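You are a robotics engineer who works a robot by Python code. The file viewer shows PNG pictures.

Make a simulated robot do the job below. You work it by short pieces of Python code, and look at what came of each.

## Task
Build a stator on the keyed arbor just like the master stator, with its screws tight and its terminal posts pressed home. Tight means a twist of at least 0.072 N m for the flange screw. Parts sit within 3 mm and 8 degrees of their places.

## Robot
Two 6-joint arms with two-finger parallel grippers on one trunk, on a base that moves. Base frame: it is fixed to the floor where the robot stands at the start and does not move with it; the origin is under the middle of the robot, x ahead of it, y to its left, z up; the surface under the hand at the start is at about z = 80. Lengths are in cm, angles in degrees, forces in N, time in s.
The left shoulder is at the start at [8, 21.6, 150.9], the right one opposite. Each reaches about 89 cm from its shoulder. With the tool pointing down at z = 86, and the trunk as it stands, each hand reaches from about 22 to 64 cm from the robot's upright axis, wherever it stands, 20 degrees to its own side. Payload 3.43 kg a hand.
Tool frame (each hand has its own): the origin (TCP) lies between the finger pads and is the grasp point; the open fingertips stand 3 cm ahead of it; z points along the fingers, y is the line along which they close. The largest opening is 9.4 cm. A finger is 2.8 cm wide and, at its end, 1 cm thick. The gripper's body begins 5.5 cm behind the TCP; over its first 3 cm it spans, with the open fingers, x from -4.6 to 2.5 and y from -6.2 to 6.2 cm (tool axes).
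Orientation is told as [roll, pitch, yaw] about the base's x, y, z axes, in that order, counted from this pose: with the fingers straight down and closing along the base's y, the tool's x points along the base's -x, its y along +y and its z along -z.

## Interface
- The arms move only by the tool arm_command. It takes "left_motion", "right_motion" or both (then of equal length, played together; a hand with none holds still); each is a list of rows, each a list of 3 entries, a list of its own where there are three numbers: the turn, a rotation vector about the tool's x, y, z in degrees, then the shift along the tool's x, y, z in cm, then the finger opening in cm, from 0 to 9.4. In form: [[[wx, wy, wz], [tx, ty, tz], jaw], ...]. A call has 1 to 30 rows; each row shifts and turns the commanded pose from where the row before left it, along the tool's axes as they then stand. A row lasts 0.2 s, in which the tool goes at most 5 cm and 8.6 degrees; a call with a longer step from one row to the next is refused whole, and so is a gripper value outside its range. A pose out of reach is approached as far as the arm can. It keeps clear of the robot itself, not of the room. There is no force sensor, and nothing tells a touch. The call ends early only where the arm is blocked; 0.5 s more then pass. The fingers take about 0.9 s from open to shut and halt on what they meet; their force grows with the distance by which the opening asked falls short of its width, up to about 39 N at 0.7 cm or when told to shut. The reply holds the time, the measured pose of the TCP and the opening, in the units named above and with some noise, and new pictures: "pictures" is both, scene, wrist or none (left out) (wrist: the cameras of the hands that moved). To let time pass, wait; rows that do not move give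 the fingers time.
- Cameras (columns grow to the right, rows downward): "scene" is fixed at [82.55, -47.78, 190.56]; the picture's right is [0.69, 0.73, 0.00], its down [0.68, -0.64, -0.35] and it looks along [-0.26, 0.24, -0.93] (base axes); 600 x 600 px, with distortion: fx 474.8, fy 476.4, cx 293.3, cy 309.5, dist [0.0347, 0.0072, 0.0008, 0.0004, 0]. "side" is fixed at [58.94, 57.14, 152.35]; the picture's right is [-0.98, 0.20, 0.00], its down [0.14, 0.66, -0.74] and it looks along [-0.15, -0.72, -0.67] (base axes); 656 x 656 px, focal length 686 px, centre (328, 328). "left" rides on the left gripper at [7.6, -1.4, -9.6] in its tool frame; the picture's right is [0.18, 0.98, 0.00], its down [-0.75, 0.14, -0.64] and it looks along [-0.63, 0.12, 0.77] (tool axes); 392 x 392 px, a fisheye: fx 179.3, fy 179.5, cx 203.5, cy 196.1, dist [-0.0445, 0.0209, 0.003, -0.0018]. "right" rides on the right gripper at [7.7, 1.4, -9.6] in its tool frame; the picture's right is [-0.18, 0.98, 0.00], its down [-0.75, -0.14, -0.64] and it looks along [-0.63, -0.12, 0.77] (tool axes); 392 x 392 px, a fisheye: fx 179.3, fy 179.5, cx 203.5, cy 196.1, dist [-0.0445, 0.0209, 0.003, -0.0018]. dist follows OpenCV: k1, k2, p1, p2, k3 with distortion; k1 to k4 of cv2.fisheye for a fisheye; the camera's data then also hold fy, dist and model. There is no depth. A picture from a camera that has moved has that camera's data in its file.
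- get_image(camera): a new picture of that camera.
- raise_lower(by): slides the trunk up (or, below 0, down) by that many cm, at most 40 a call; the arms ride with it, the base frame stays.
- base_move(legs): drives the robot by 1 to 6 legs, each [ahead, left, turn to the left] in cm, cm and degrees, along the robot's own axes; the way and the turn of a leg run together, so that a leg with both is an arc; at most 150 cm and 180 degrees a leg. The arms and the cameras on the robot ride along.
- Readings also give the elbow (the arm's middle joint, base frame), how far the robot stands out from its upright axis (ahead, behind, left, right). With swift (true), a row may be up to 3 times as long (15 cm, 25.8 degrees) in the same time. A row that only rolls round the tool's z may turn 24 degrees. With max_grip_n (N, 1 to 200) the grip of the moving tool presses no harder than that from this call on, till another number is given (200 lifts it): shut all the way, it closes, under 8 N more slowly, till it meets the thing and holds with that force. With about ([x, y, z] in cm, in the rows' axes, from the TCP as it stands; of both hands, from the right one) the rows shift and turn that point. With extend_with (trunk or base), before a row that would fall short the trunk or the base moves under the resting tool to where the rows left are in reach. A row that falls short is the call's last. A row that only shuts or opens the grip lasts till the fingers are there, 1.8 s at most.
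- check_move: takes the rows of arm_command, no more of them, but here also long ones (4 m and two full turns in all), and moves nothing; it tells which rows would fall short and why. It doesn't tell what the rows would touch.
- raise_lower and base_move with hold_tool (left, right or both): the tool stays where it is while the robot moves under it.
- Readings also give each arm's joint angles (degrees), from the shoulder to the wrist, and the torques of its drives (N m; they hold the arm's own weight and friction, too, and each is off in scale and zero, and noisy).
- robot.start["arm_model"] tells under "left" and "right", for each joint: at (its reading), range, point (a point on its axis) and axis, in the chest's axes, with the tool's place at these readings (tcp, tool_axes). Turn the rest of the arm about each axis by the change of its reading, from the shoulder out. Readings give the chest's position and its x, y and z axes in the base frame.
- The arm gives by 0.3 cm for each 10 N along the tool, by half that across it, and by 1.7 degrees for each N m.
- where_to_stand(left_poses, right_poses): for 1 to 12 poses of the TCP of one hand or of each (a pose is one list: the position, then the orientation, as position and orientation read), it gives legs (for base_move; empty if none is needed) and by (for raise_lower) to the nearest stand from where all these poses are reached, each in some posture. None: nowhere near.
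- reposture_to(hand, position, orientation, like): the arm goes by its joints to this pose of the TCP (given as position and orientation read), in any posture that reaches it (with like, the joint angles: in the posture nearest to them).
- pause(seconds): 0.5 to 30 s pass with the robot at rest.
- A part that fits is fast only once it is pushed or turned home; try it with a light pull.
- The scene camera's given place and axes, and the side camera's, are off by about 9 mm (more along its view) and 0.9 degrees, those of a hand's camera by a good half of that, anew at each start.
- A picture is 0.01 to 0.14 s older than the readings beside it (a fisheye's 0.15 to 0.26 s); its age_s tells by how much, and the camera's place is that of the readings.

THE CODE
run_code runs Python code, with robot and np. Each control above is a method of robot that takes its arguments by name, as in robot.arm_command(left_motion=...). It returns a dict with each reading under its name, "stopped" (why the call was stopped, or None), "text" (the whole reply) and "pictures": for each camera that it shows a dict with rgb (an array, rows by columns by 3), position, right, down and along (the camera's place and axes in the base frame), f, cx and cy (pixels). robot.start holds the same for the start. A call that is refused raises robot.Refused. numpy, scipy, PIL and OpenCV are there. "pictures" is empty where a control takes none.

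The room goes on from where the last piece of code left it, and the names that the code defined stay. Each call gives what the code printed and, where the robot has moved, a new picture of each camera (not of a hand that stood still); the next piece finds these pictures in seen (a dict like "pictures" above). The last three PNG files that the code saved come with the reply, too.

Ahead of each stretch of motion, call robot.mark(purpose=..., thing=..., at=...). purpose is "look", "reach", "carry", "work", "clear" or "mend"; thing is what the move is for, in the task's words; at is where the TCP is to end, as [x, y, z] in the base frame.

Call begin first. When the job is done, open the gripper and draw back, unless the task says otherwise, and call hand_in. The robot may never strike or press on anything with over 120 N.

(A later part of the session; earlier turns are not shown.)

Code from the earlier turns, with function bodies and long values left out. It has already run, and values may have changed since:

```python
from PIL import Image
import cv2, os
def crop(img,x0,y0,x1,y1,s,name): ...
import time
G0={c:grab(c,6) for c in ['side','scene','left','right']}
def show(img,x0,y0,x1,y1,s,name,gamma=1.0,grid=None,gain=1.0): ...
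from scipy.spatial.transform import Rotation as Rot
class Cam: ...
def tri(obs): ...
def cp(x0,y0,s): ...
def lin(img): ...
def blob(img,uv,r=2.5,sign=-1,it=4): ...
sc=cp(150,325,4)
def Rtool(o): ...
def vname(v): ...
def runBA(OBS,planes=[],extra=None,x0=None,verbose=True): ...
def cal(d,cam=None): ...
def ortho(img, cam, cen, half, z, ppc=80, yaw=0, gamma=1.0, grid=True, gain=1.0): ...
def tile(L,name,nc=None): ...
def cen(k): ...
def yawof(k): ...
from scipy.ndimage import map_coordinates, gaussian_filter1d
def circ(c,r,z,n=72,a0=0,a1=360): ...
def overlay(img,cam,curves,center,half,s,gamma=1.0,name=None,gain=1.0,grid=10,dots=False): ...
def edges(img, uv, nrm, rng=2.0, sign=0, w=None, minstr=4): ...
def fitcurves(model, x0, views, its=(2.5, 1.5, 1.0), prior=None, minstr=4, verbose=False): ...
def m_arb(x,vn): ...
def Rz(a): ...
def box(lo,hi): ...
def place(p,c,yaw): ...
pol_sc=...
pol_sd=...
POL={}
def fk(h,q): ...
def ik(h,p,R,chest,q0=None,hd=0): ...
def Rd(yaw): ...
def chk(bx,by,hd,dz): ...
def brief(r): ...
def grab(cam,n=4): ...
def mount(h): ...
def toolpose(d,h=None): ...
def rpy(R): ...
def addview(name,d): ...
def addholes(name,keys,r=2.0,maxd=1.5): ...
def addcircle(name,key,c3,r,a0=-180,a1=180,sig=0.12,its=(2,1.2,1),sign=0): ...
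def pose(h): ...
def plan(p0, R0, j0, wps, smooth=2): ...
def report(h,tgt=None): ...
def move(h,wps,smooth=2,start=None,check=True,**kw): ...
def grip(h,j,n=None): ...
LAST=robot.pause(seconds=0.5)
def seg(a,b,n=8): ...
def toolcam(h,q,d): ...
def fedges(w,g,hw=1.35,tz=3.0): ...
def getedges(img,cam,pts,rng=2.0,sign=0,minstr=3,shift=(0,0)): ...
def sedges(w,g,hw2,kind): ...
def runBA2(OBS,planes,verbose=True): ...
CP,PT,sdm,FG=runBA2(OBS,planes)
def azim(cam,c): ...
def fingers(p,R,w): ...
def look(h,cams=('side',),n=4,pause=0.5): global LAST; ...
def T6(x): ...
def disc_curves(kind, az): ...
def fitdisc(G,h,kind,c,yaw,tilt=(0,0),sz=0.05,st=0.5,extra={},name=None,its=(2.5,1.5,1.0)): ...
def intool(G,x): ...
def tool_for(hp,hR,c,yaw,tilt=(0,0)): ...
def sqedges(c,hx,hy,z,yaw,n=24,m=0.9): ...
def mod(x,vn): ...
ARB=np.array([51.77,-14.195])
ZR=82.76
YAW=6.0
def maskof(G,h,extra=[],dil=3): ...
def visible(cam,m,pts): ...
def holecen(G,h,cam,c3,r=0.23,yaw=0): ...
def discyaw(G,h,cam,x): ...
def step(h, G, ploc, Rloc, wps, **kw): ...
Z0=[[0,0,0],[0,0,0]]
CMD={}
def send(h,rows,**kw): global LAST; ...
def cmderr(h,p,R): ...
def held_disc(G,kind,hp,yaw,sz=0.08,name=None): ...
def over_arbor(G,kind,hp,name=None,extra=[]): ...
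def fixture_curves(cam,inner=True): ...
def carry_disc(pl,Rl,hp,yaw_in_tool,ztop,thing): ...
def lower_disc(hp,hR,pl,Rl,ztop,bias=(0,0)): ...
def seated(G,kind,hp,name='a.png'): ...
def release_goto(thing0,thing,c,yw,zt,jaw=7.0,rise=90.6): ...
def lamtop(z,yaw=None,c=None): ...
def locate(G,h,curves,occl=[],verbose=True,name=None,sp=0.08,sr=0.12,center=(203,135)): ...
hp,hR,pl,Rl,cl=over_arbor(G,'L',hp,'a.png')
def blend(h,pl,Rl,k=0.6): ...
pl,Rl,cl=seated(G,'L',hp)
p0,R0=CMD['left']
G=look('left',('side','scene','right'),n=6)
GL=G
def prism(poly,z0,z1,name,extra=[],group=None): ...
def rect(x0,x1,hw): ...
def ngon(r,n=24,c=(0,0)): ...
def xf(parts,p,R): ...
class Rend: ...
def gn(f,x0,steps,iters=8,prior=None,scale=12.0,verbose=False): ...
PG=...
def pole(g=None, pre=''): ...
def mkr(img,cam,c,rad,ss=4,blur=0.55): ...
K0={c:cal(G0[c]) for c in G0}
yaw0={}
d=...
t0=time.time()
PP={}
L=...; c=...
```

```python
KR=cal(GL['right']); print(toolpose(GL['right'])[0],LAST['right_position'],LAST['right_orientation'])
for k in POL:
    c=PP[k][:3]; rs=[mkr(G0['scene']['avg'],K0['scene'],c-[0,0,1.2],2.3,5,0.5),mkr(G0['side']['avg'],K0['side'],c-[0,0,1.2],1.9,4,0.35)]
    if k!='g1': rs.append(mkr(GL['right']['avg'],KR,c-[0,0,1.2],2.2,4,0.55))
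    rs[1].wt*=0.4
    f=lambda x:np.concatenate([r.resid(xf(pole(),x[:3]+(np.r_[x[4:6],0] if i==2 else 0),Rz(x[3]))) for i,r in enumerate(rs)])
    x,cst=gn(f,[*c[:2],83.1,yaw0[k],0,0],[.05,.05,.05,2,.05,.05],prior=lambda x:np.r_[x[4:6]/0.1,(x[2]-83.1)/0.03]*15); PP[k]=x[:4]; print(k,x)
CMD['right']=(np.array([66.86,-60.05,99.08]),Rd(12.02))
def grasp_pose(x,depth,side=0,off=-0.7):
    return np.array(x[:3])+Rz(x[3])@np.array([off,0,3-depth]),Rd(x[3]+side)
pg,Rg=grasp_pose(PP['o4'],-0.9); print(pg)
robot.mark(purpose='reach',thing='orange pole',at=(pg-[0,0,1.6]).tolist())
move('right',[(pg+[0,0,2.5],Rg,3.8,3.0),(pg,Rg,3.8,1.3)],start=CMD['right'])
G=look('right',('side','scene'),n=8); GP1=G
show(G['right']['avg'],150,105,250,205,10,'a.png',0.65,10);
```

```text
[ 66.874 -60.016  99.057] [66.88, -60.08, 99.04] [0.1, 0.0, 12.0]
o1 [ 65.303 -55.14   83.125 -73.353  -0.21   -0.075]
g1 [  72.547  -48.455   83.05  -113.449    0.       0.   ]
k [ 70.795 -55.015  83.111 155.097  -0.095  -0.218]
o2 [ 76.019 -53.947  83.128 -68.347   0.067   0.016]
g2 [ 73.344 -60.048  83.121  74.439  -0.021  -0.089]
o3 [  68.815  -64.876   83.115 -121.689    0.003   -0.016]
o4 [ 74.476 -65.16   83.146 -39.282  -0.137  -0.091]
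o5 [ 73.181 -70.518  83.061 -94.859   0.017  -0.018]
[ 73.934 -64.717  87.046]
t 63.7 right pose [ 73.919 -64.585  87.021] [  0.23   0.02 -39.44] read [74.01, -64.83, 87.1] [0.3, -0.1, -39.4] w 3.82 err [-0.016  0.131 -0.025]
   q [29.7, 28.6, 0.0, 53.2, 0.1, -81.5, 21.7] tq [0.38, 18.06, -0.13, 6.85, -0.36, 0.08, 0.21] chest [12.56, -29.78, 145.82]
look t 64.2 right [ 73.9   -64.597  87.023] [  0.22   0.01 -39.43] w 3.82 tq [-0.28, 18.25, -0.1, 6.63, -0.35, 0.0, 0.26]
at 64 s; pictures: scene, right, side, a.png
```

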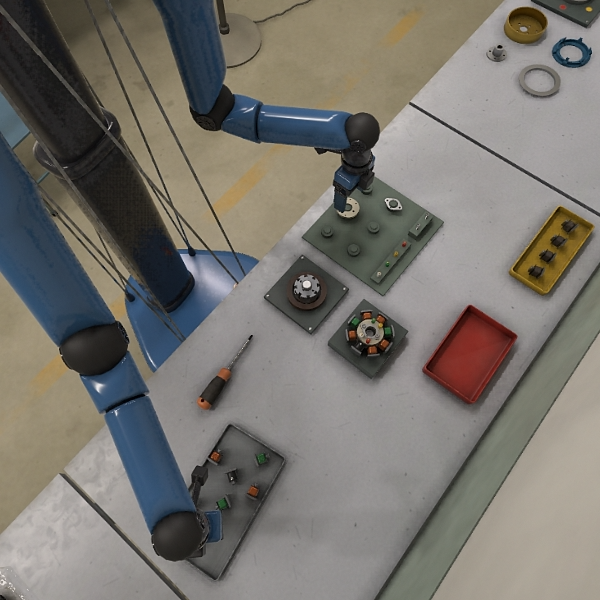

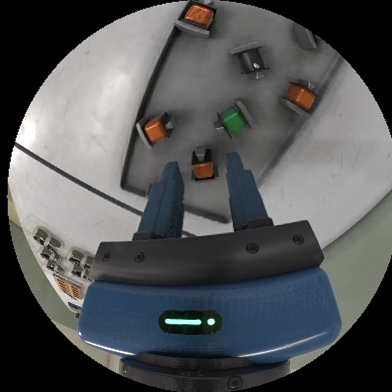

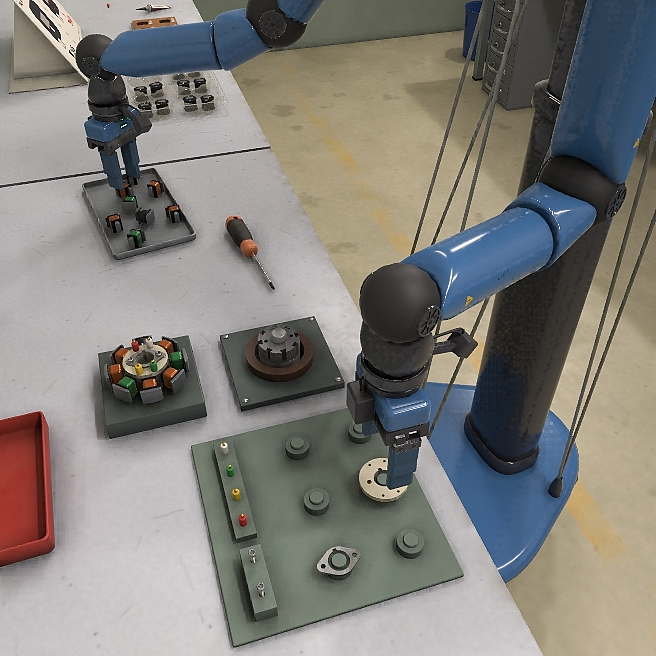

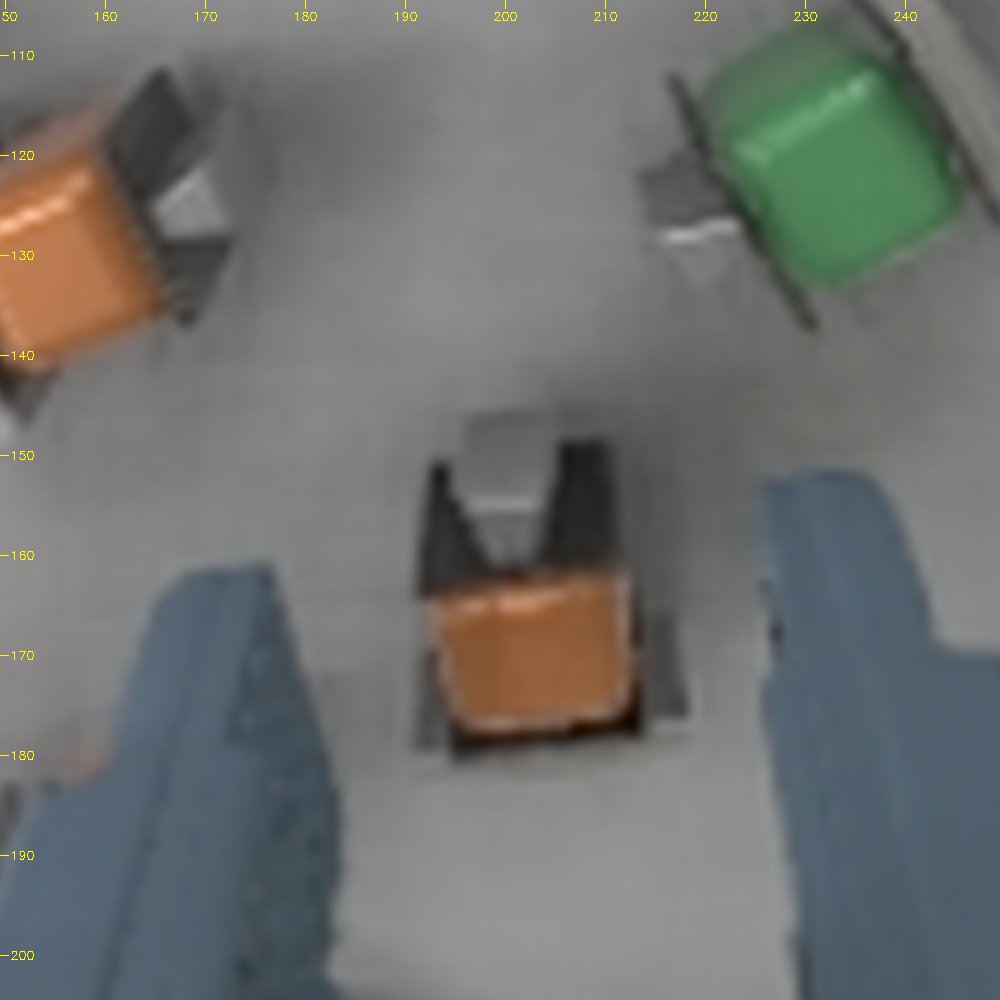

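```python
cam=cal(G['right']); img=G['right']['avg']
L=[]
for k in ['o4','g2','o3','k','o2','o1']:
    uv=cam.proj(PP[k][:3]-[0,0,1]); L.append(show(img,int(uv[0])-22,int(uv[1])-22,int(uv[0])+22,int(uv[1])+22,9,None,0.6))
tile(L,'a.png',3)
RS_={k:mkr(img,cam,PP[k][:3]-[0,0,1.2],2.35,4,0.5) for k in ['o4','g2','o3','k','o2']}
XS={}
for k,r in RS_.items():
    XS[k],_=gn(lambda x:r.resid(xf(pole(),np.r_[x[:2],83.11],Rz(x[2]))),PP[k][[0,1,3]],[.04,.04,1.5],verbose=True); print(k,XS[k])
names=['d0','dw0','dw1','f0','c0','c1','f1','s1','fw','cw','sw','H','ch','cb','sz','fz','cz']; ks=list(RS_)
def unp(x): return dict(zip(names,x[:len(names)])),x[len(names):].reshape(-1,3)
def f(x):
    g,ps=unp(x); P_=pole(g); return np.concatenate([RS_[k].resid(xf(P_,np.r_[p[:2],83.11],Rz(p[2]))) for k,p in zip(ks,ps)])
g0=np.array([PG[n] for n in names]); t0=time.time()
x,cst=gn(f,np.r_[g0,np.ravel([XS[k] for k in ks])],np.r_[np.full(len(names),.03),np.tile([.03,.03,1.2],len(ks))],iters=10,prior=lambda x:np.r_[(x[:len(names)]-g0)/0.1*12,(x[4]+x[5]-8)/0.005*12],verbose=True)
g1_,ps=unp(x); print({k:round(v,3) for k,v in g1_.items()},ps,time.time()-t0)
L=[]
for k,p in zip(ks,ps): L+=RS_[k].pic(xf(pole(g1_),np.r_[p[:2],83.11],Rz(p[2])),360//RS_[k].w,0.6)
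tile(L[:6:2]+L[1:6:2],'b.png',3); tile(L[6::2]+L[7::2],'c.png',2)
```

```text
gn it 4 rms 11.47
o4 [ 74.282 -65.043 -40.372]
gn it 3 rms 7.86
g2 [ 73.301 -60.024  74.493]
gn it 2 rms 24.75
o3 [  68.771  -64.831 -121.382]
gn it 7 rms 10.15
k [ 70.661 -55.127 154.539]
gn it 4 rms 10.67
o2 [ 76.081 -53.856 -70.09 ]
gn it 9 rms 13.63
{'d0': np.float64(2.392), 'dw0': np.float64(0.468), 'dw1': np.float64(0.205), 'f0': np.float64(3.054), 'c0': np.float64(3.365), 'c1': np.float64(4.637), 'f1': np.float64(5.012), 's1': np.float64(5.485), 'fw': np.float64(0.93), 'cw': np.float64(0.853), 'sw': np.float64(1.345), 'H': np.float64(2.916), 'ch': np.float64(0.342), 'cb': np.float64(0.341), 'sz': np.float64(0.266), 'fz': np.float64(0.059), 'cz': np.float64(-0.126)} [[  74.266  -65.058  -40.735]
 [  73.337  -60.022   74.083]
 [  68.747  -64.649 -120.857]
 [  70.764  -55.117  154.531]
 [  76.069  -53.784  -69.55 ]] 50.45093369483948
at 64 s; pictures: a.png, b.png, c.png
```

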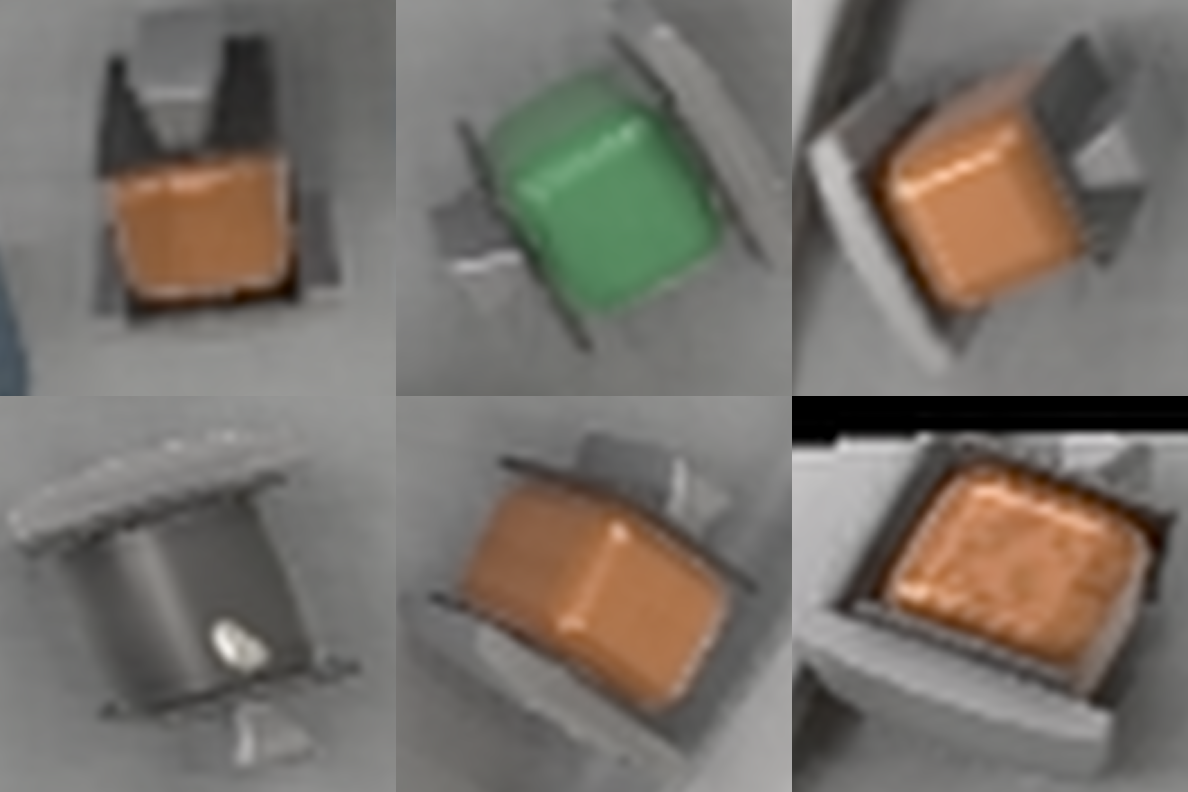

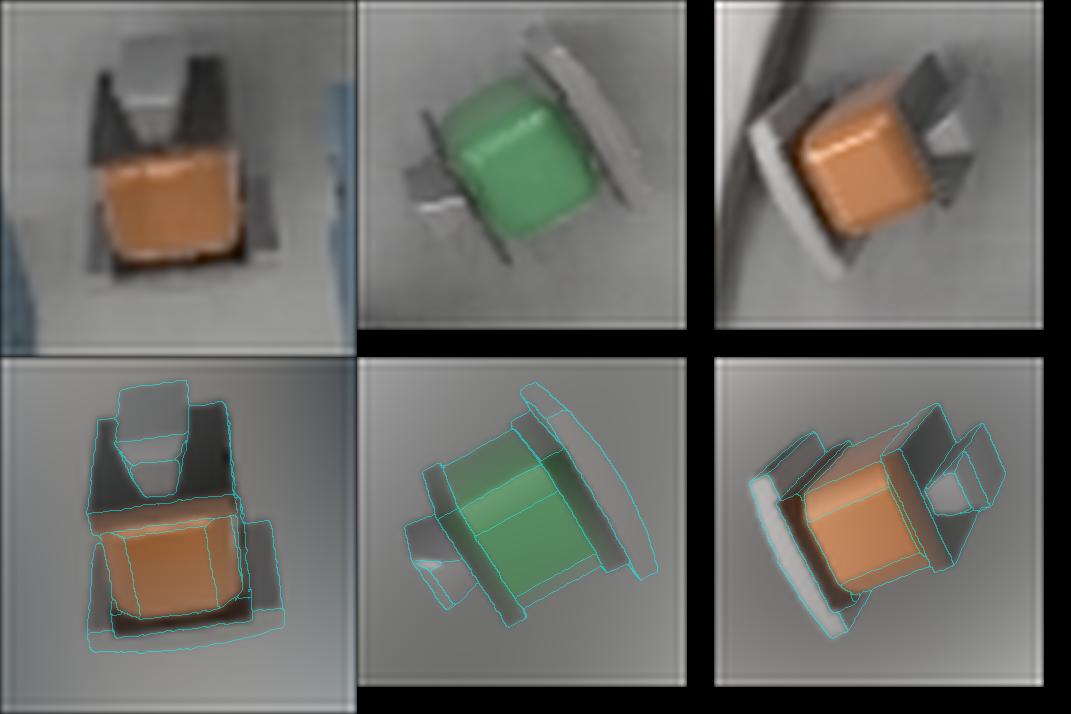

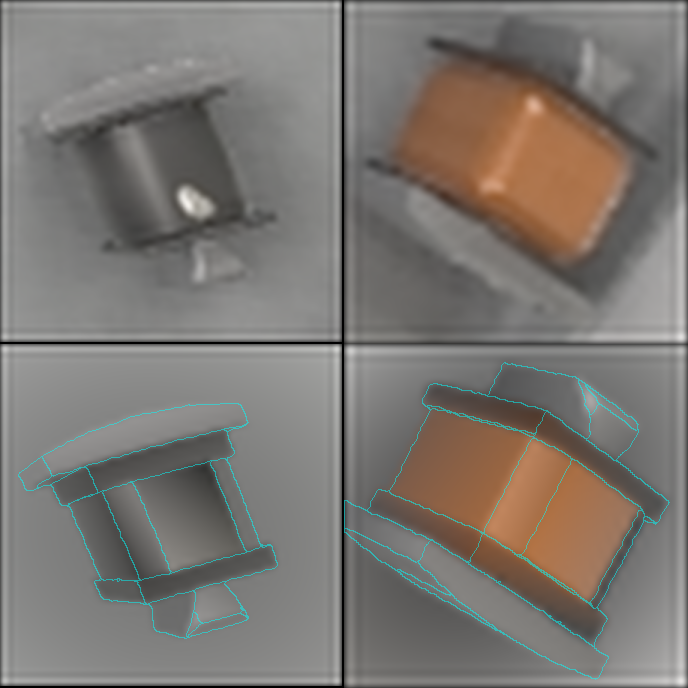

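```python
def orthog(img,cam,c,half,z,ppc,yaw,gamma=0.6,stepg=0.5):
    o=ortho(img,cam,c,half,z,ppc,yaw,gamma,False)
    for k in np.arange(-np.floor(half/stepg)*stepg,half,stepg):
        for m in np.arange(-np.floor(half/stepg)*stepg,half,stepg):
            cv2.drawMarker(o,(int((half-m)*ppc),int((half-k)*ppc)),(0,255,255) if (abs(k)+abs(m)>1e-6) else (255,0,0),cv2.MARKER_CROSS,5,1)
    return o
L=[orthog(img,cam,XS[k],2.0,z,100,XS[k][2]) for z in (83.11,82.81) for k in ['g2','k','o3']]
tile(L,'a.png',3)
L=[orthog(img,cam,XS[k],2.0,z,100,XS[k][2]) for z in (83.11,82.81) for k in ['o4','o2']]
tile(L,'b.png',2)
tile([show(G0['side']['avg'],135,365,190,410,10,None,0.6,5),show(G['side']['avg'],100,205,150,250,10,None,0.6,5)],'c.png')
```

```text
at 64 s; pictures: a.png, b.png, c.png
```

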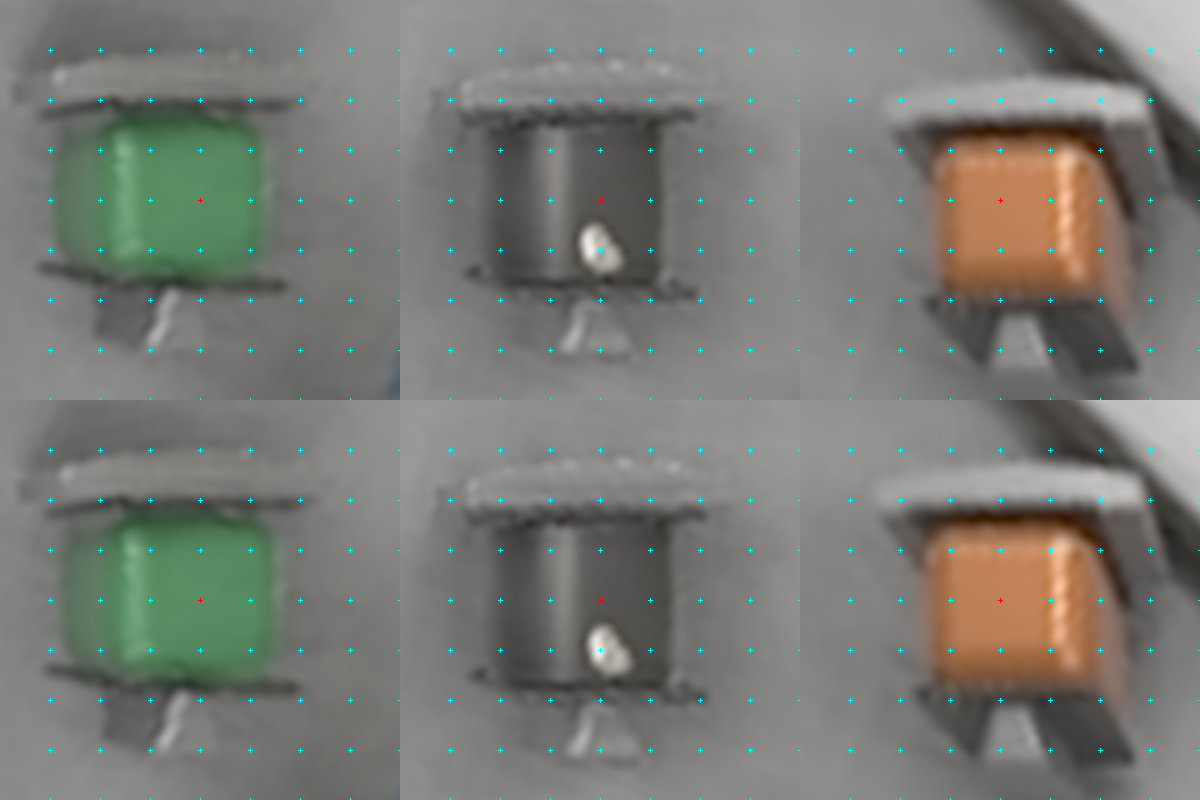

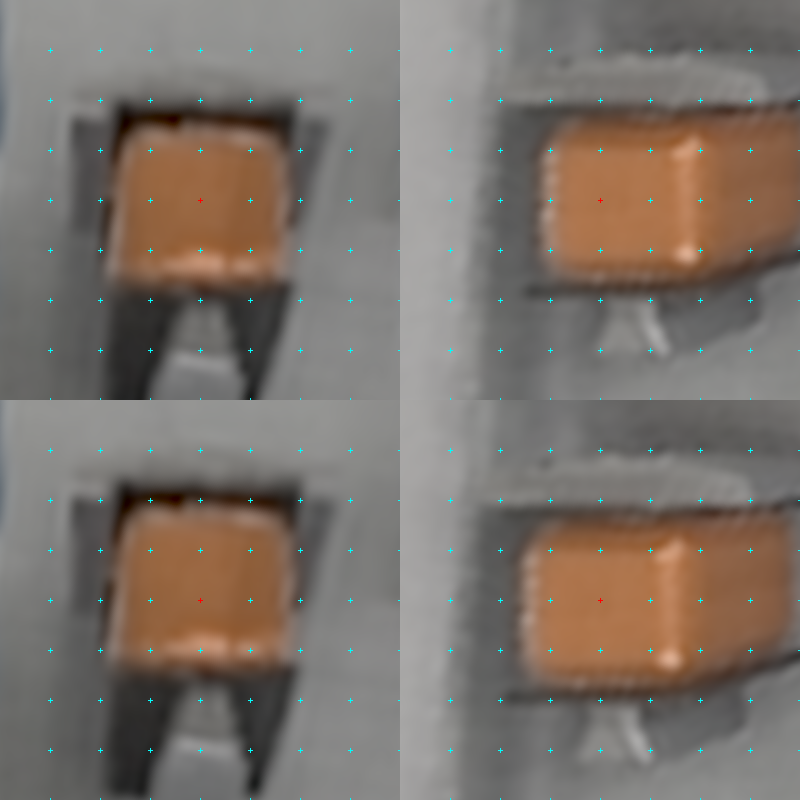

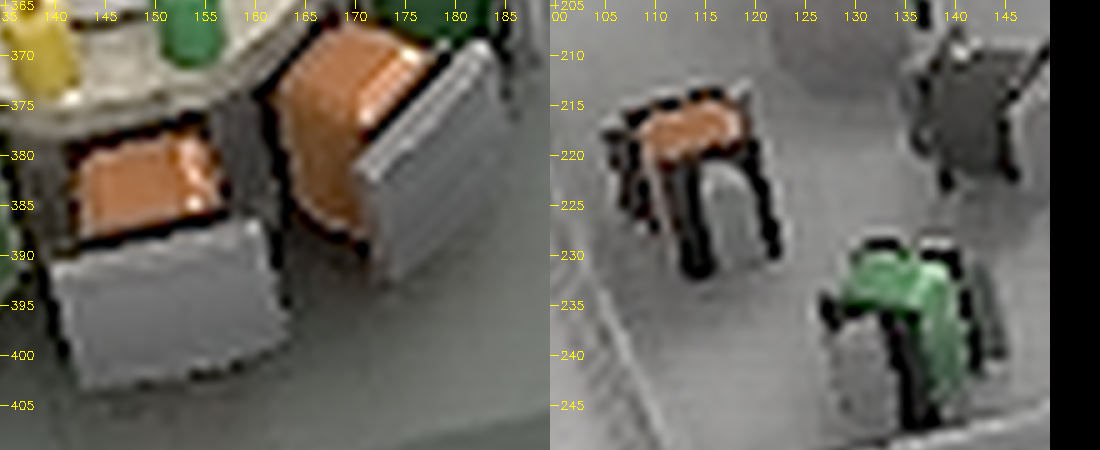

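```python
PG=dict(d0=2.42,dw0=0.41,dw1=0.24,f0=3.08,f1=4.92,s1=5.35,fw=0.9,cw=0.88,sw=1.32,H=2.7,ch=0.25,ci=0.08,cb=0.15,sz=0.3,cz=0.0)
def pole(g=None,pre=''):
    g=g or PG; o=4.0; H=g['H']; z0,z1=-H+g['sz'],-g['sz']; ch=g['ch']; cb=g['cb']; cz=g['cz']; k=g['ci']/ch; th=0.08
    sl=(g['dw0']-g['dw1'])/(g['f0']-g['d0']); ex=[]
    for t,zz in((1,z1-ch),(-1,z0+ch)):
        ex+=[([sl,s,t*k],[g['d0']-o,s*g['dw0'],zz],'c%d%d'%(s,t)) for s in(1,-1)]+[([-1,0,t*k],[g['d0']-o,0,zz],'cf%d'%t)]
    P_=[prism([(g['d0']-o,-g['dw0']),(g['f0']-o,-g['dw1']),(g['f0']-o,g['dw1']),(g['d0']-o,g['dw0'])],z0,z1,pre+'dov',ex),
        prism(rect(g['f0']-o,g['f0']+th-o,g['fw']),-H,0,pre+'fi'),prism(rect(g['f1']-th-o,g['f1']-o,g['fw']),-H,0,pre+'fo'),
        prism(rect(g['f0']+th-o,g['f1']-th-o,g['cw']),-H+cz,-cz,pre+'coil',[([0,s,t],[0,s*(g['cw']-cb),-cz if t>0 else -H+cz]) for s in(1,-1) for t in(1,-1)]+[([s,0,1],[(g['f1']-th-o-cb) if s>0 else (g['f0']+th-o+cb),0,-cz]) for s in(1,-1)])]
    for q,n in((P_[1],'fi'),(P_[2],'fo')): q['lab']=[pre+n]*len(q['lab'])
    sw=g['sw']; r=g['s1']; ys=np.linspace(-sw,sw,5)
    P_.append(prism([(g['f1']-o,-sw)]+[(np.sqrt(r*r-y*y)-o,y) for y in ys]+[(g['f1']-o,sw)],z0,z1,pre+'shoe'))
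    return P_
def tight(r,parts,d=3):
    m=(r.cover(parts)[...,0]<0.7).astype(np.uint8); r.wt=cv2.dilate(m,cv2.getStructuringElement(cv2.MORPH_ELLIPSE,(2*d+1,2*d+1))).astype(np.float32); return r
ks=['o4','g2','o3','o2']
RS_={k:mkr(img,cam,np.r_[XS[k][:2],81.9],2.5,5,0.35) for k in ks}
for k in ks: tight(RS_[k],xf(pole(),np.r_[XS[k][:2],83.11],Rz(XS[k][2])))
names=list(PG); g0=np.array([PG[n] for n in names])
def f(x):
    g,ps=unp(x); P_=pole(g); return np.concatenate([RS_[k].resid(xf(P_,np.r_[p[:2],83.11],Rz(p[2]))) for k,p in zip(ks,ps)])
x,cst=gn(f,np.r_[g0,np.ravel([XS[k] for k in ks])],np.r_[np.full(len(names),.025),np.tile([.025,.025,1.0],len(ks))],iters=8,prior=lambda x:np.r_[(x[:len(names)]-g0)/0.05*10,(x[3]+x[4]-8)/0.005*12],scale=6,verbose=True)
g1_,ps=unp(x); print({k:float(round(v,3)) for k,v in g1_.items()},ps)
L=[]
for k,p in zip(ks,ps): RS_[k].lines=True; L+=RS_[k].pic(xf(pole(g1_),np.r_[p[:2],83.11],Rz(p[2])),10,0.6)[1:]
tile(L,'b.png',2)
print('o4 in tool',G['R'].T@(np.r_[ps[0][:2],83.11]-G['p']),ps[0][2]-rpy(G['R'])[2])
overlay(img,cam,fingers(G['p'],G['R'],3.82),np.array([200,170]),45,11,0.6,'a.png');
```

```text
gn it 7 rms 5.47
{'d0': 2.355, 'dw0': 0.455, 'dw1': 0.191, 'f0': 3.056, 'f1': 4.945, 's1': 5.432, 'fw': 0.921, 'cw': 0.819, 'sw': 1.329, 'H': 2.636, 'ch': 0.049, 'ci': 0.096, 'cb': 0.288, 'sz': 0.261, 'cz': -0.087} [[  74.303  -65.11   -40.718]
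 [  73.302  -59.969   74.034]
 [  68.741  -64.709 -120.171]
 [  75.988  -53.879  -70.582]]
o4 in tool [-0.638 -0.155  3.913] -1.2833069298323068
at 64 s; pictures: b.png, a.png
```

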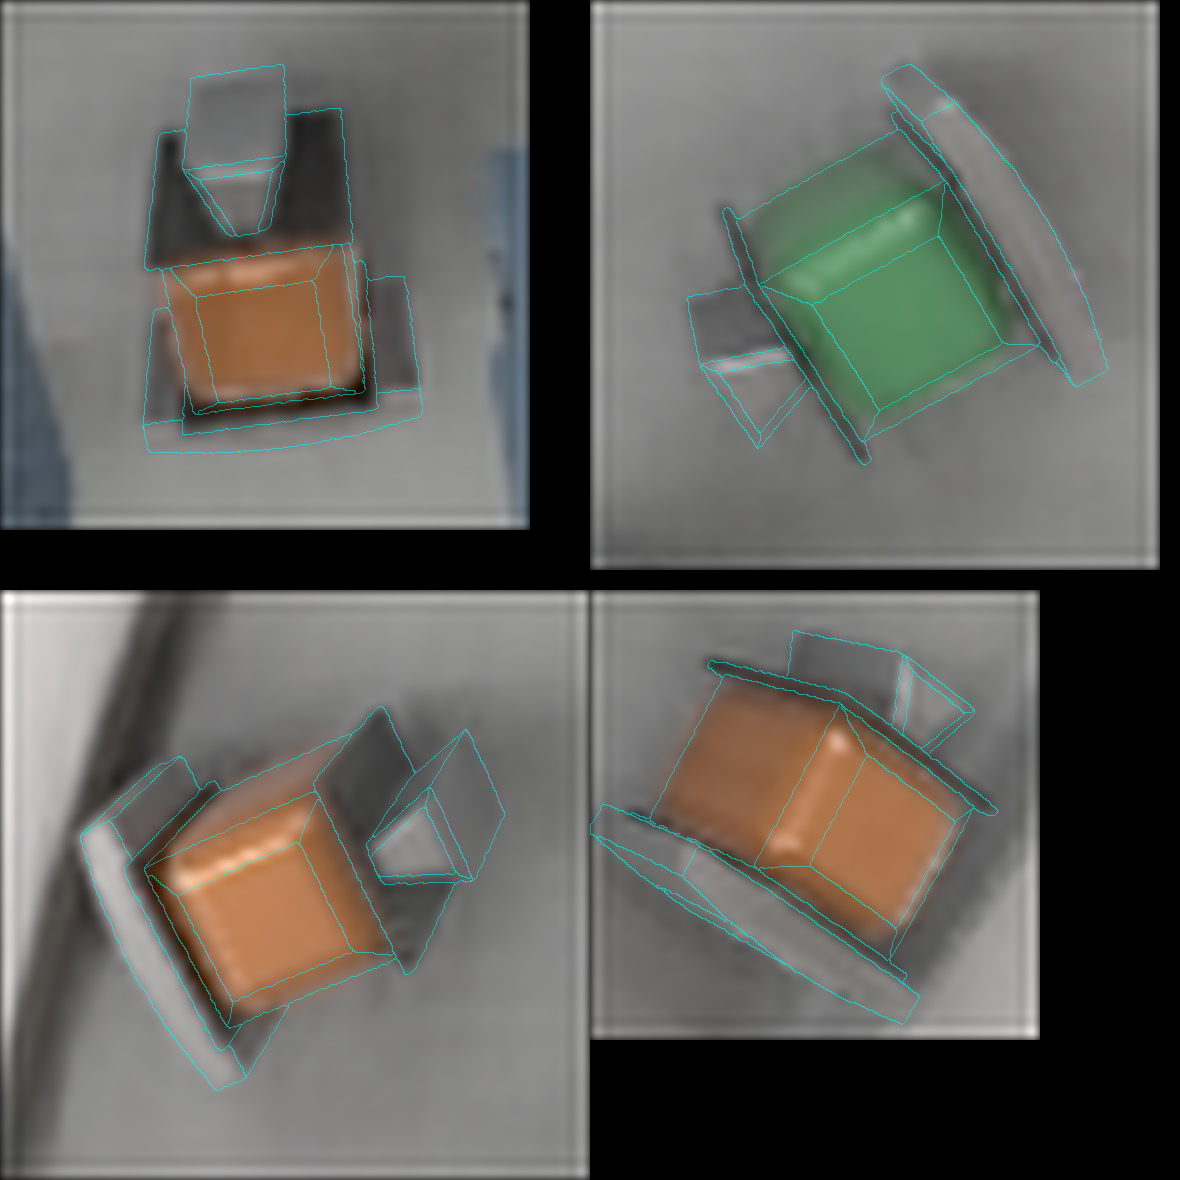

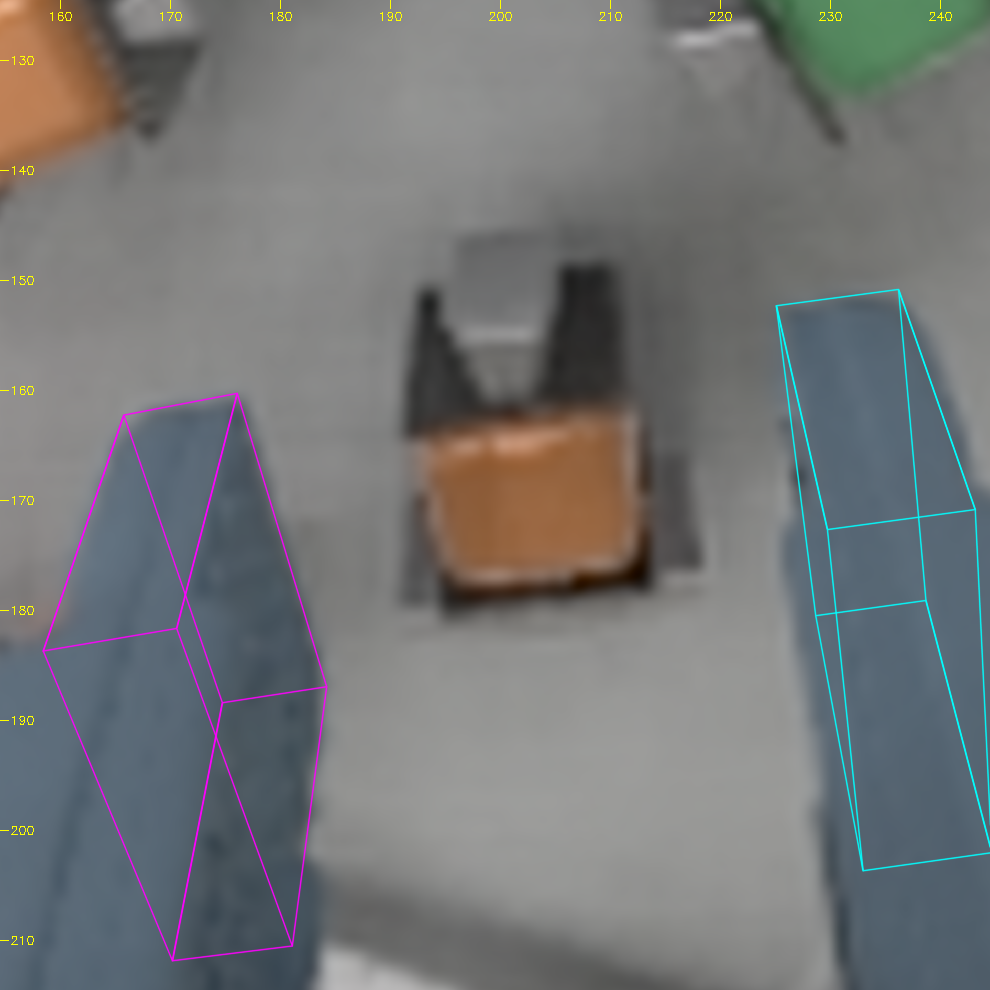

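```python
PG=dict(d0=2.40,dw0=0.42,dw1=0.24,f0=3.07,f1=4.93,s1=5.40,fw=0.91,cw=0.86,sw=1.33,H=2.68,ch=0.15,ci=0.08,cb=0.2,sz=0.28,cz=0.0)
it=G['R'].T@(np.r_[ps[0][:2],83.11]-G['p']); dyaw=ps[0][2]-rpy(G['R'])[2]
p0,R0=CMD['right']; Rt=Rz(dyaw)@R0; pt=p0+R0@it-Rt@np.array([-0.6,0,2.2])
move('right',[(pt+[0,0,0.9],Rt,3.0,0.9),(pt,Rt,2.8,0.9)],smooth=1,start=CMD['right'])
grip('right',0.0,15)
G=look('right',('side',),n=8); GP2=G
overlay(G['right']['avg'],cal(G['right']),[],np.array([203,165]),45,11,0.6,'a.png');
```

```text
t 65.3 right pose [ 74.012 -64.744  85.387] [  0.1   -0.07 -40.63] read [74.09, -64.91, 85.34] [0.2, -0.2, -40.7] w 2.85 err [0.139 0.106 0.053]
   q [29.9, 30.1, 0.0, 47.5, 0.1, -77.4, 22.8] tq [-0.39, 18.04, -0.06, 6.76, -0.35, -0.07, 0.26] chest [12.56, -29.77, 145.82]
t 66.8 right pose [ 73.842 -64.972  85.197] [  0.12  -0.07 -40.75] read [73.99, -64.92, 85.26] [0.1, -0.2, -40.7] w 1.79 
   q [29.9, 30.1, 0.0, 47.4, 0.1, -77.3, 22.7] tq [0.03, 18.9, -0.22, 6.6, -0.33, 0.04, 0.27] chest [12.55, -29.76, 145.82]
look t 67.3 right [ 73.843 -64.983  85.198] [  0.12  -0.08 -40.75] w 1.79 tq [-0.3, 18.79, -0.03, 6.51, -0.34, 0.05, 0.26]
at 67 s; pictures: scene, right, side, a.png
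```

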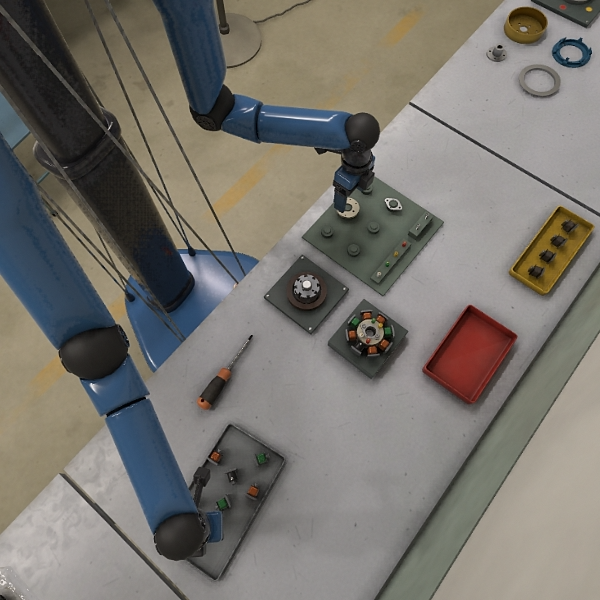

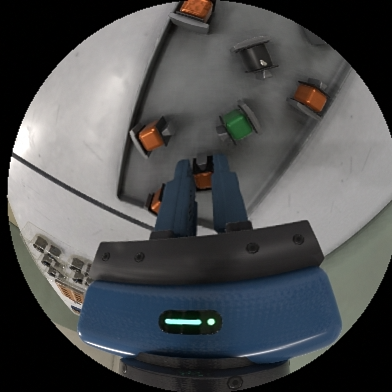

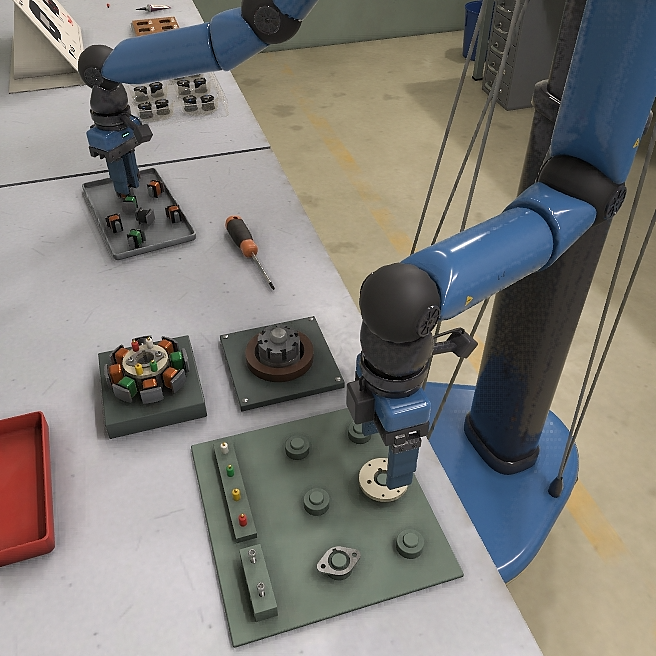

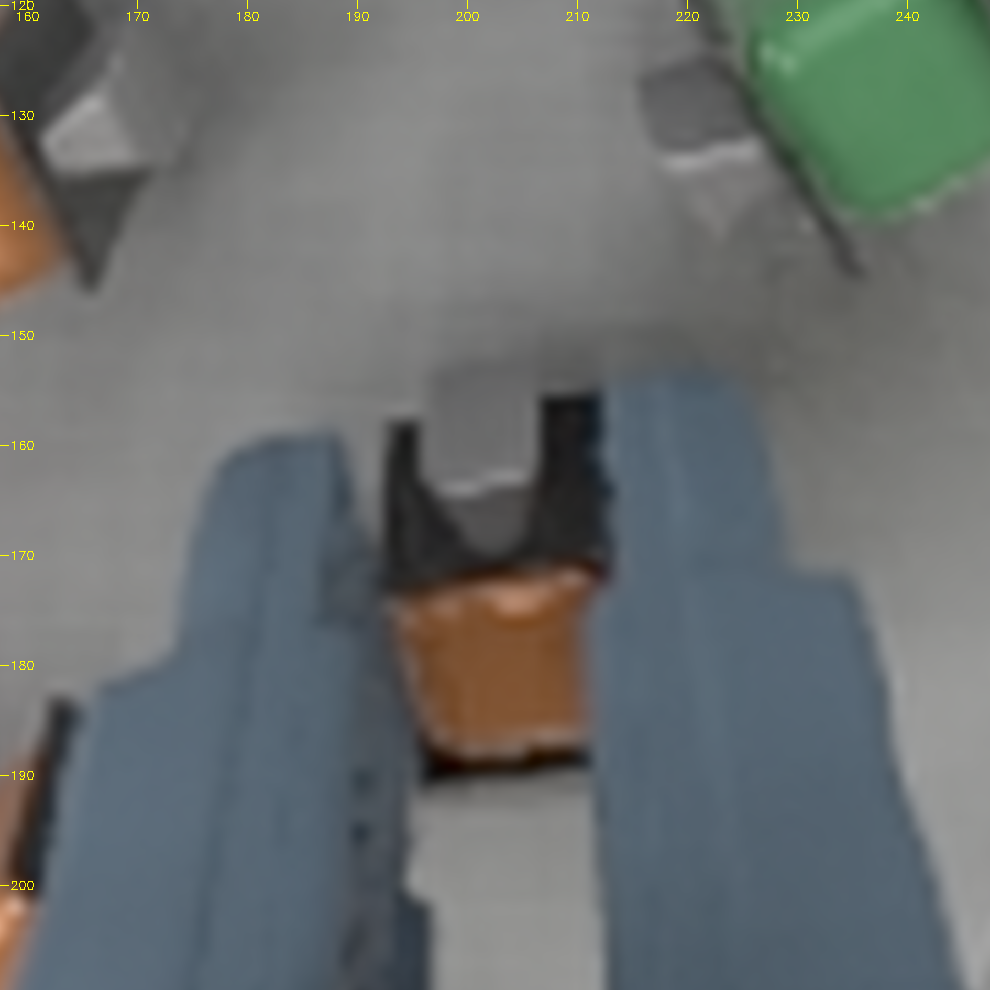

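```python
def fingerparts(w,pre='fg'):
    P_=[]
    for s in(1,-1):
        y=(w+0.17)/2
        P_.append(prism([(-1.38,s*y),(1.38,s*y),(1.38,s*(y+.93)),(-1.38,s*(y+.93))],1.05,3.0,pre+'%da'%s,[([0,s,1],[0,s*(y+.75),3.0])]))
        P_.append(prism([(-1.42,s*y),(1.42,s*y),(1.42,s*(y+1.6)),(-1.42,s*(y+1.6))],-5,1.05,pre+'%db'%s))
    return P_
RTP=np.diag([-1.,1,-1])   # pole axes in the tool frame, camera on the dovetail side
def hand_R(x,side): return Rot.from_euler('xyz',[x[4],x[5],x[3]],degrees=True).as_matrix()@RTP@Rz(side)
def inhand(G,x0,side=0,name='b.png',sz=0.06,bg=None,parts=None):
    cam=toolcam('right',CP['right'],G['right']); P_=parts or pole()
    r=mkr(G['right']['avg'],cam,np.array(x0[:3])+[0,0,1.2],2.4,5,0.35); r.base=r.labels(fingerparts(G['w'])+(bg or []))
    x0=np.array(x0,float); mk=lambda x:xf(P_,x[:3],hand_R(x,side))
    L=r.labels(mk(x0))[1]; m=cv2.resize((L>0).astype(np.float32),(r.w,r.h),interpolation=cv2.INTER_AREA)>0.3
    r.wt=cv2.dilate(m.astype(np.uint8),np.ones((7,7),np.uint8)).astype(np.float32)
    x,c=gn(lambda x:r.resid(mk(x)),x0,[.025,.025,.03,1,1,1],prior=lambda x:np.r_[(x[1]-x0[1])/0.03,(x[2]-x0[2])/sz,x[3]/1.0,x[4]/0.7,(x[5]-x0[5])/1.0]*18,scale=6,verbose=True)
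    r.lines=True
    if name: tile(r.pic(mk(x),9,0.6),name)
    print('in hand',x); return x
xh=inhand(G,[-0.6,0,2.2,0,0,0])
ZL=85.2
def slot_tool(xh,side,ang,ztop,rr=4.0,c=None,yaw=None):
    c=ARB if c is None else c; Rp=Rz((YAW if yaw is None else yaw)+ang); pp=np.r_[c,ztop]+Rp@[rr,0,0]
    x=np.array(xh); x[4:]=0; R=Rp@hand_R(x,side).T
    # keep the dovetail's lower end on target whatever the tilt in the hand
    tip=np.array([-1.3,0,-2.4]); return pp+Rp@tip-R@(xh[:3]+hand_R(xh,side)@tip),R
pt,Rt=slot_tool(xh,0,-45,88.1); print(pt,rpy(Rt))
robot.mark(purpose='carry',thing='orange pole',at=pt.tolist())
p0,R0=CMD['right']; d=p0-pt; d[2]=0; d/=np.linalg.norm(d)
move('right',[(p0+[0,0,3.2],None,0,1.6),(p0-3*d+[0,0,6],None,0,3.5),(pt+5*d+[0,0,1.6],Rt,0,4.6),(pt+[0,0,0.8],Rt,0,2.6),(pt,Rt,0,0.8)],start=(p0,R0))
G=look('right',('side','scene'),n=8); GP3=G
show(G['right']['avg'],150,105,250,205,10,'a.png',0.65,10);
```

```text
gn it 3 rms 4.56
in hand [-0.594 -0.019  2.269  0.622  0.195 -0.118]
[ 54.426 -16.319  90.372] [  0.      0.    -38.378]
t 71.3 right pose [ 54.632 -16.174  90.381] [ -0.1    0.08 -38.22] read [54.53, -16.39, 90.35] [0.0, 0.1, -38.3] w 1.79 err [0.206 0.146 0.009]
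   q [-35.7, 13.9, 0.0, 81.6, 0.0, -95.5, 86.0] tq [-0.65, 14.41, -0.04, 7.08, -0.24, 0.08, 0.31] chest [12.56, -29.76, 145.82]
look t 71.8 right [ 54.609 -16.186  90.39 ] [ -0.05   0.08 -38.2 ] w 1.79 tq [-0.18, 14.42, -0.1, 7.09, -0.33, 0.01, 0.24]
at 72 s; pictures: scene, right, side, b.png, a.png
```

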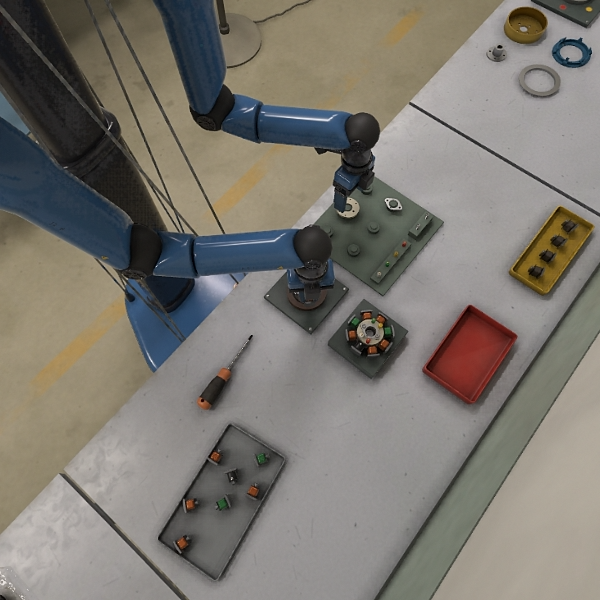

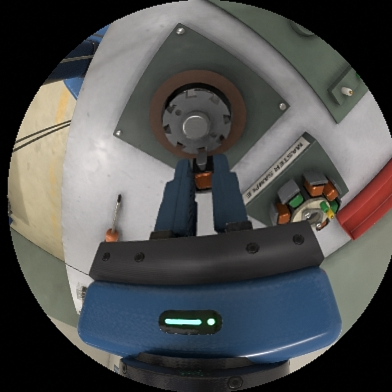

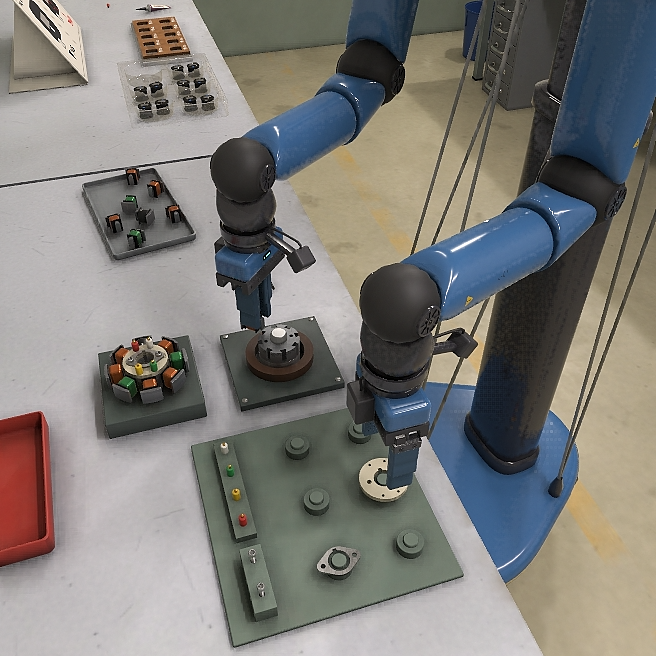

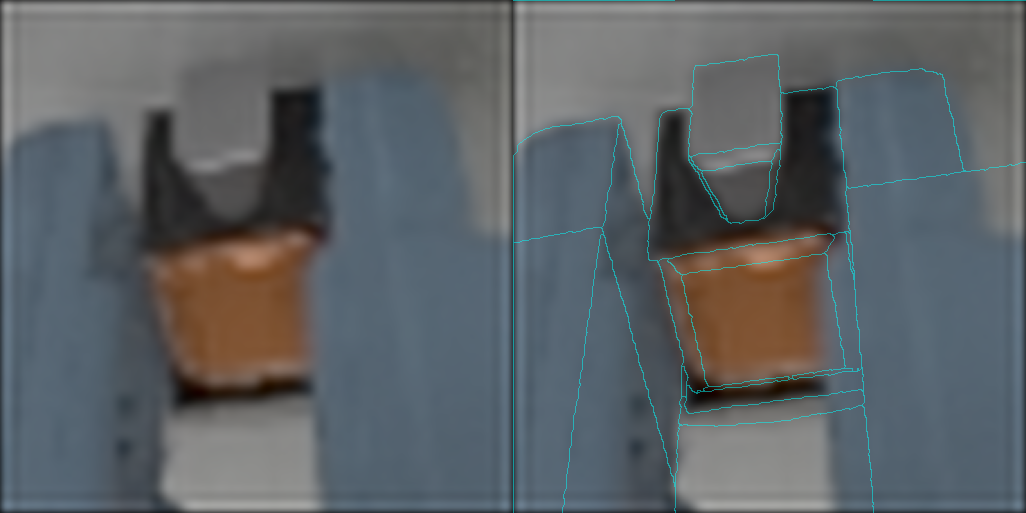

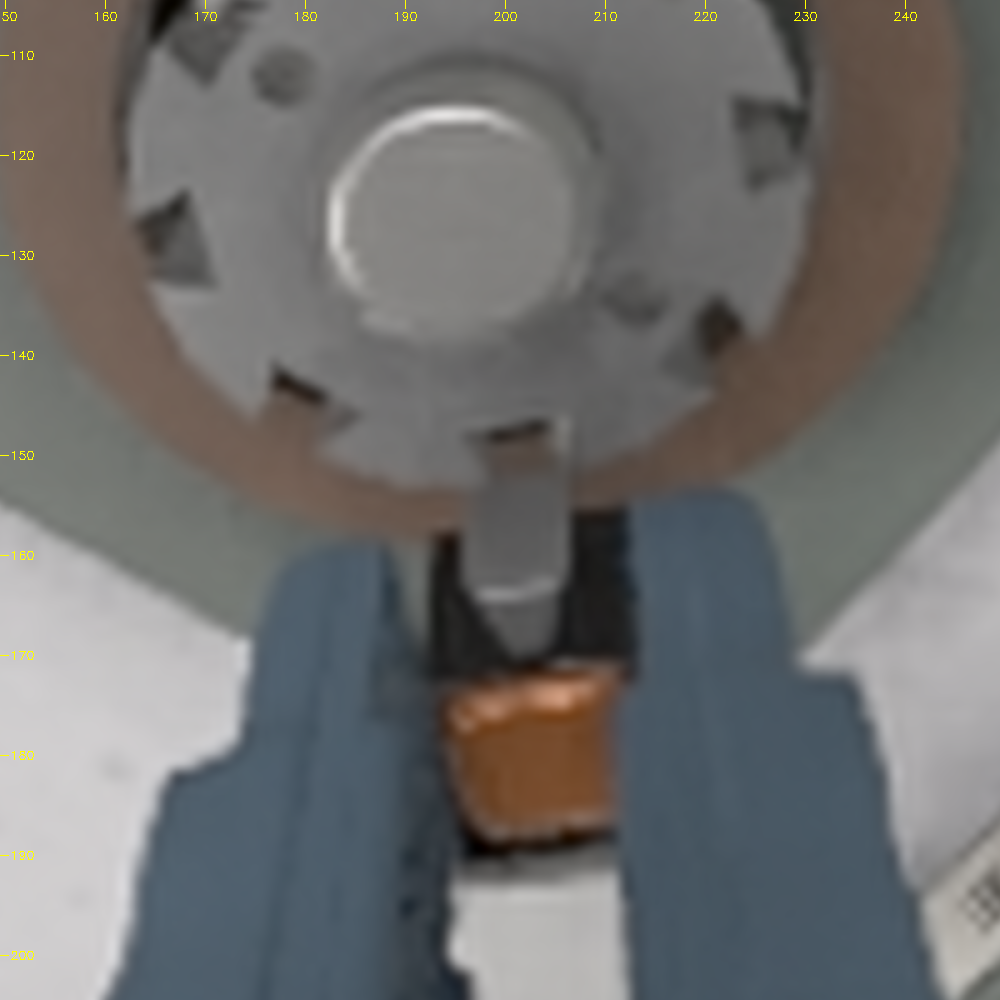

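```python
def lam_curves(z,c,yaw,sb=2.35,sw0=0.46,sw1=0.30,R_=2.99,slots=range(0,360,45),arcs=None):
    C=[]
    for a in slots:
        C+=[place(seg([sb,-.3,z],[sb,.3,z],5),c,yaw+a)]+[place(seg([sb+.12,s*(sw0+(sw1-sw0)*.12/.63),z],[sb+.5,s*(sw0+(sw1-sw0)*.5/.63),z],4),c,yaw+a) for s in(1,-1)]
    for a in (slots if arcs is None else arcs): C.append(circ(c,R_,z,8,yaw+a+9,yaw+a+36))
    return C
cam=cal(G['right']); img=G['right']['avg']
heldp=np.vstack([q['V'] for q in xf(xf(pole(),xh[:3],hand_R(xh,0)),G['p'],G['R'])]); stack=np.vstack([circ(ARB,3.05,ZL),circ(ARB,3.05,82.5)])
def rfix(cam):
    C=fixture_curves(cam); az=azim(cam,ARB); return C[:-1]+[circ(ARB,3.53,ZR,40,az-100,az+100)]
pl,Rl,cl=locate(G,'right',rfix(cam),[heldp,stack],name='a.png',center=(200,120)); cmderr('right',pl,Rl)
V={'r':(img,cl),'s':(G['side']['avg'],cal(G['side'])),'s2':(GL['side']['avg'],cal(GL['side'])),'c':(GL['scene']['avg'],cal(GL['scene']))}
def mod(x,vn):
    if vn=='r': return [(c,0,None) for c in lam_curves(x[2],x[:2],x[3],x[4],x[5],x[6],x[7],arcs=[0,225,270,315,180])]
    if vn=='c': return []
    return [(c,0,None) for c in lam_curves(x[2],x[:2],x[3],2.35,.46,.3,x[8],slots=[],arcs=[0,45,90,135])]
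x=fitcurves(mod,[*ARB,ZL,YAW,2.35,.46,.30,2.99,2.99],V,(1.5,1,1),prior=lambda x:[(x[8]-2.99)/.02*.3,(x[7]-2.99)/.02*.3],minstr=2,verbose=True); print(x)
xl=x
o=orthog(img,cl,x[:2],3.6,x[2],140,x[3]-45,0.6); Image.fromarray(o).save('b.png')
P_=xf(xf(pole(),xh[:3],hand_R(xh,0)),pl,Rl); pp=pl+Rl@xh[:3]; print('pole in slot frame',Rz(-(x[3]-45))@(pp-np.r_[x[:2],0]))
overlay(G['side']['avg'],cal(G['side']),[(box(q['V'].min(0),q['V'].max(0))@hand_R(xh,0).T@Rl.T+pp,(0,255,255)) for q in pole()[:3]]+[lamtop(x[2],x[3],x[:2])],[*ARB+[1.5,-1.5],86],32,15,0.6,'c.png');
```

```text
locate [-0.072 -0.193  0.051  0.249 -0.256 -0.019] n 136 of 136 med 0.15
   actual-cmd [ 0.11  -0.06   0.069] [ 0.26 -0.16  0.16]
n 195 med 0.1
[ 51.789 -14.169  85.158   6.269   2.368   0.496   0.285   2.978   2.986]
pole in slot frame [ 4.118 -0.006 88.171]
at 72 s; pictures: a.png, b.png, c.png
```

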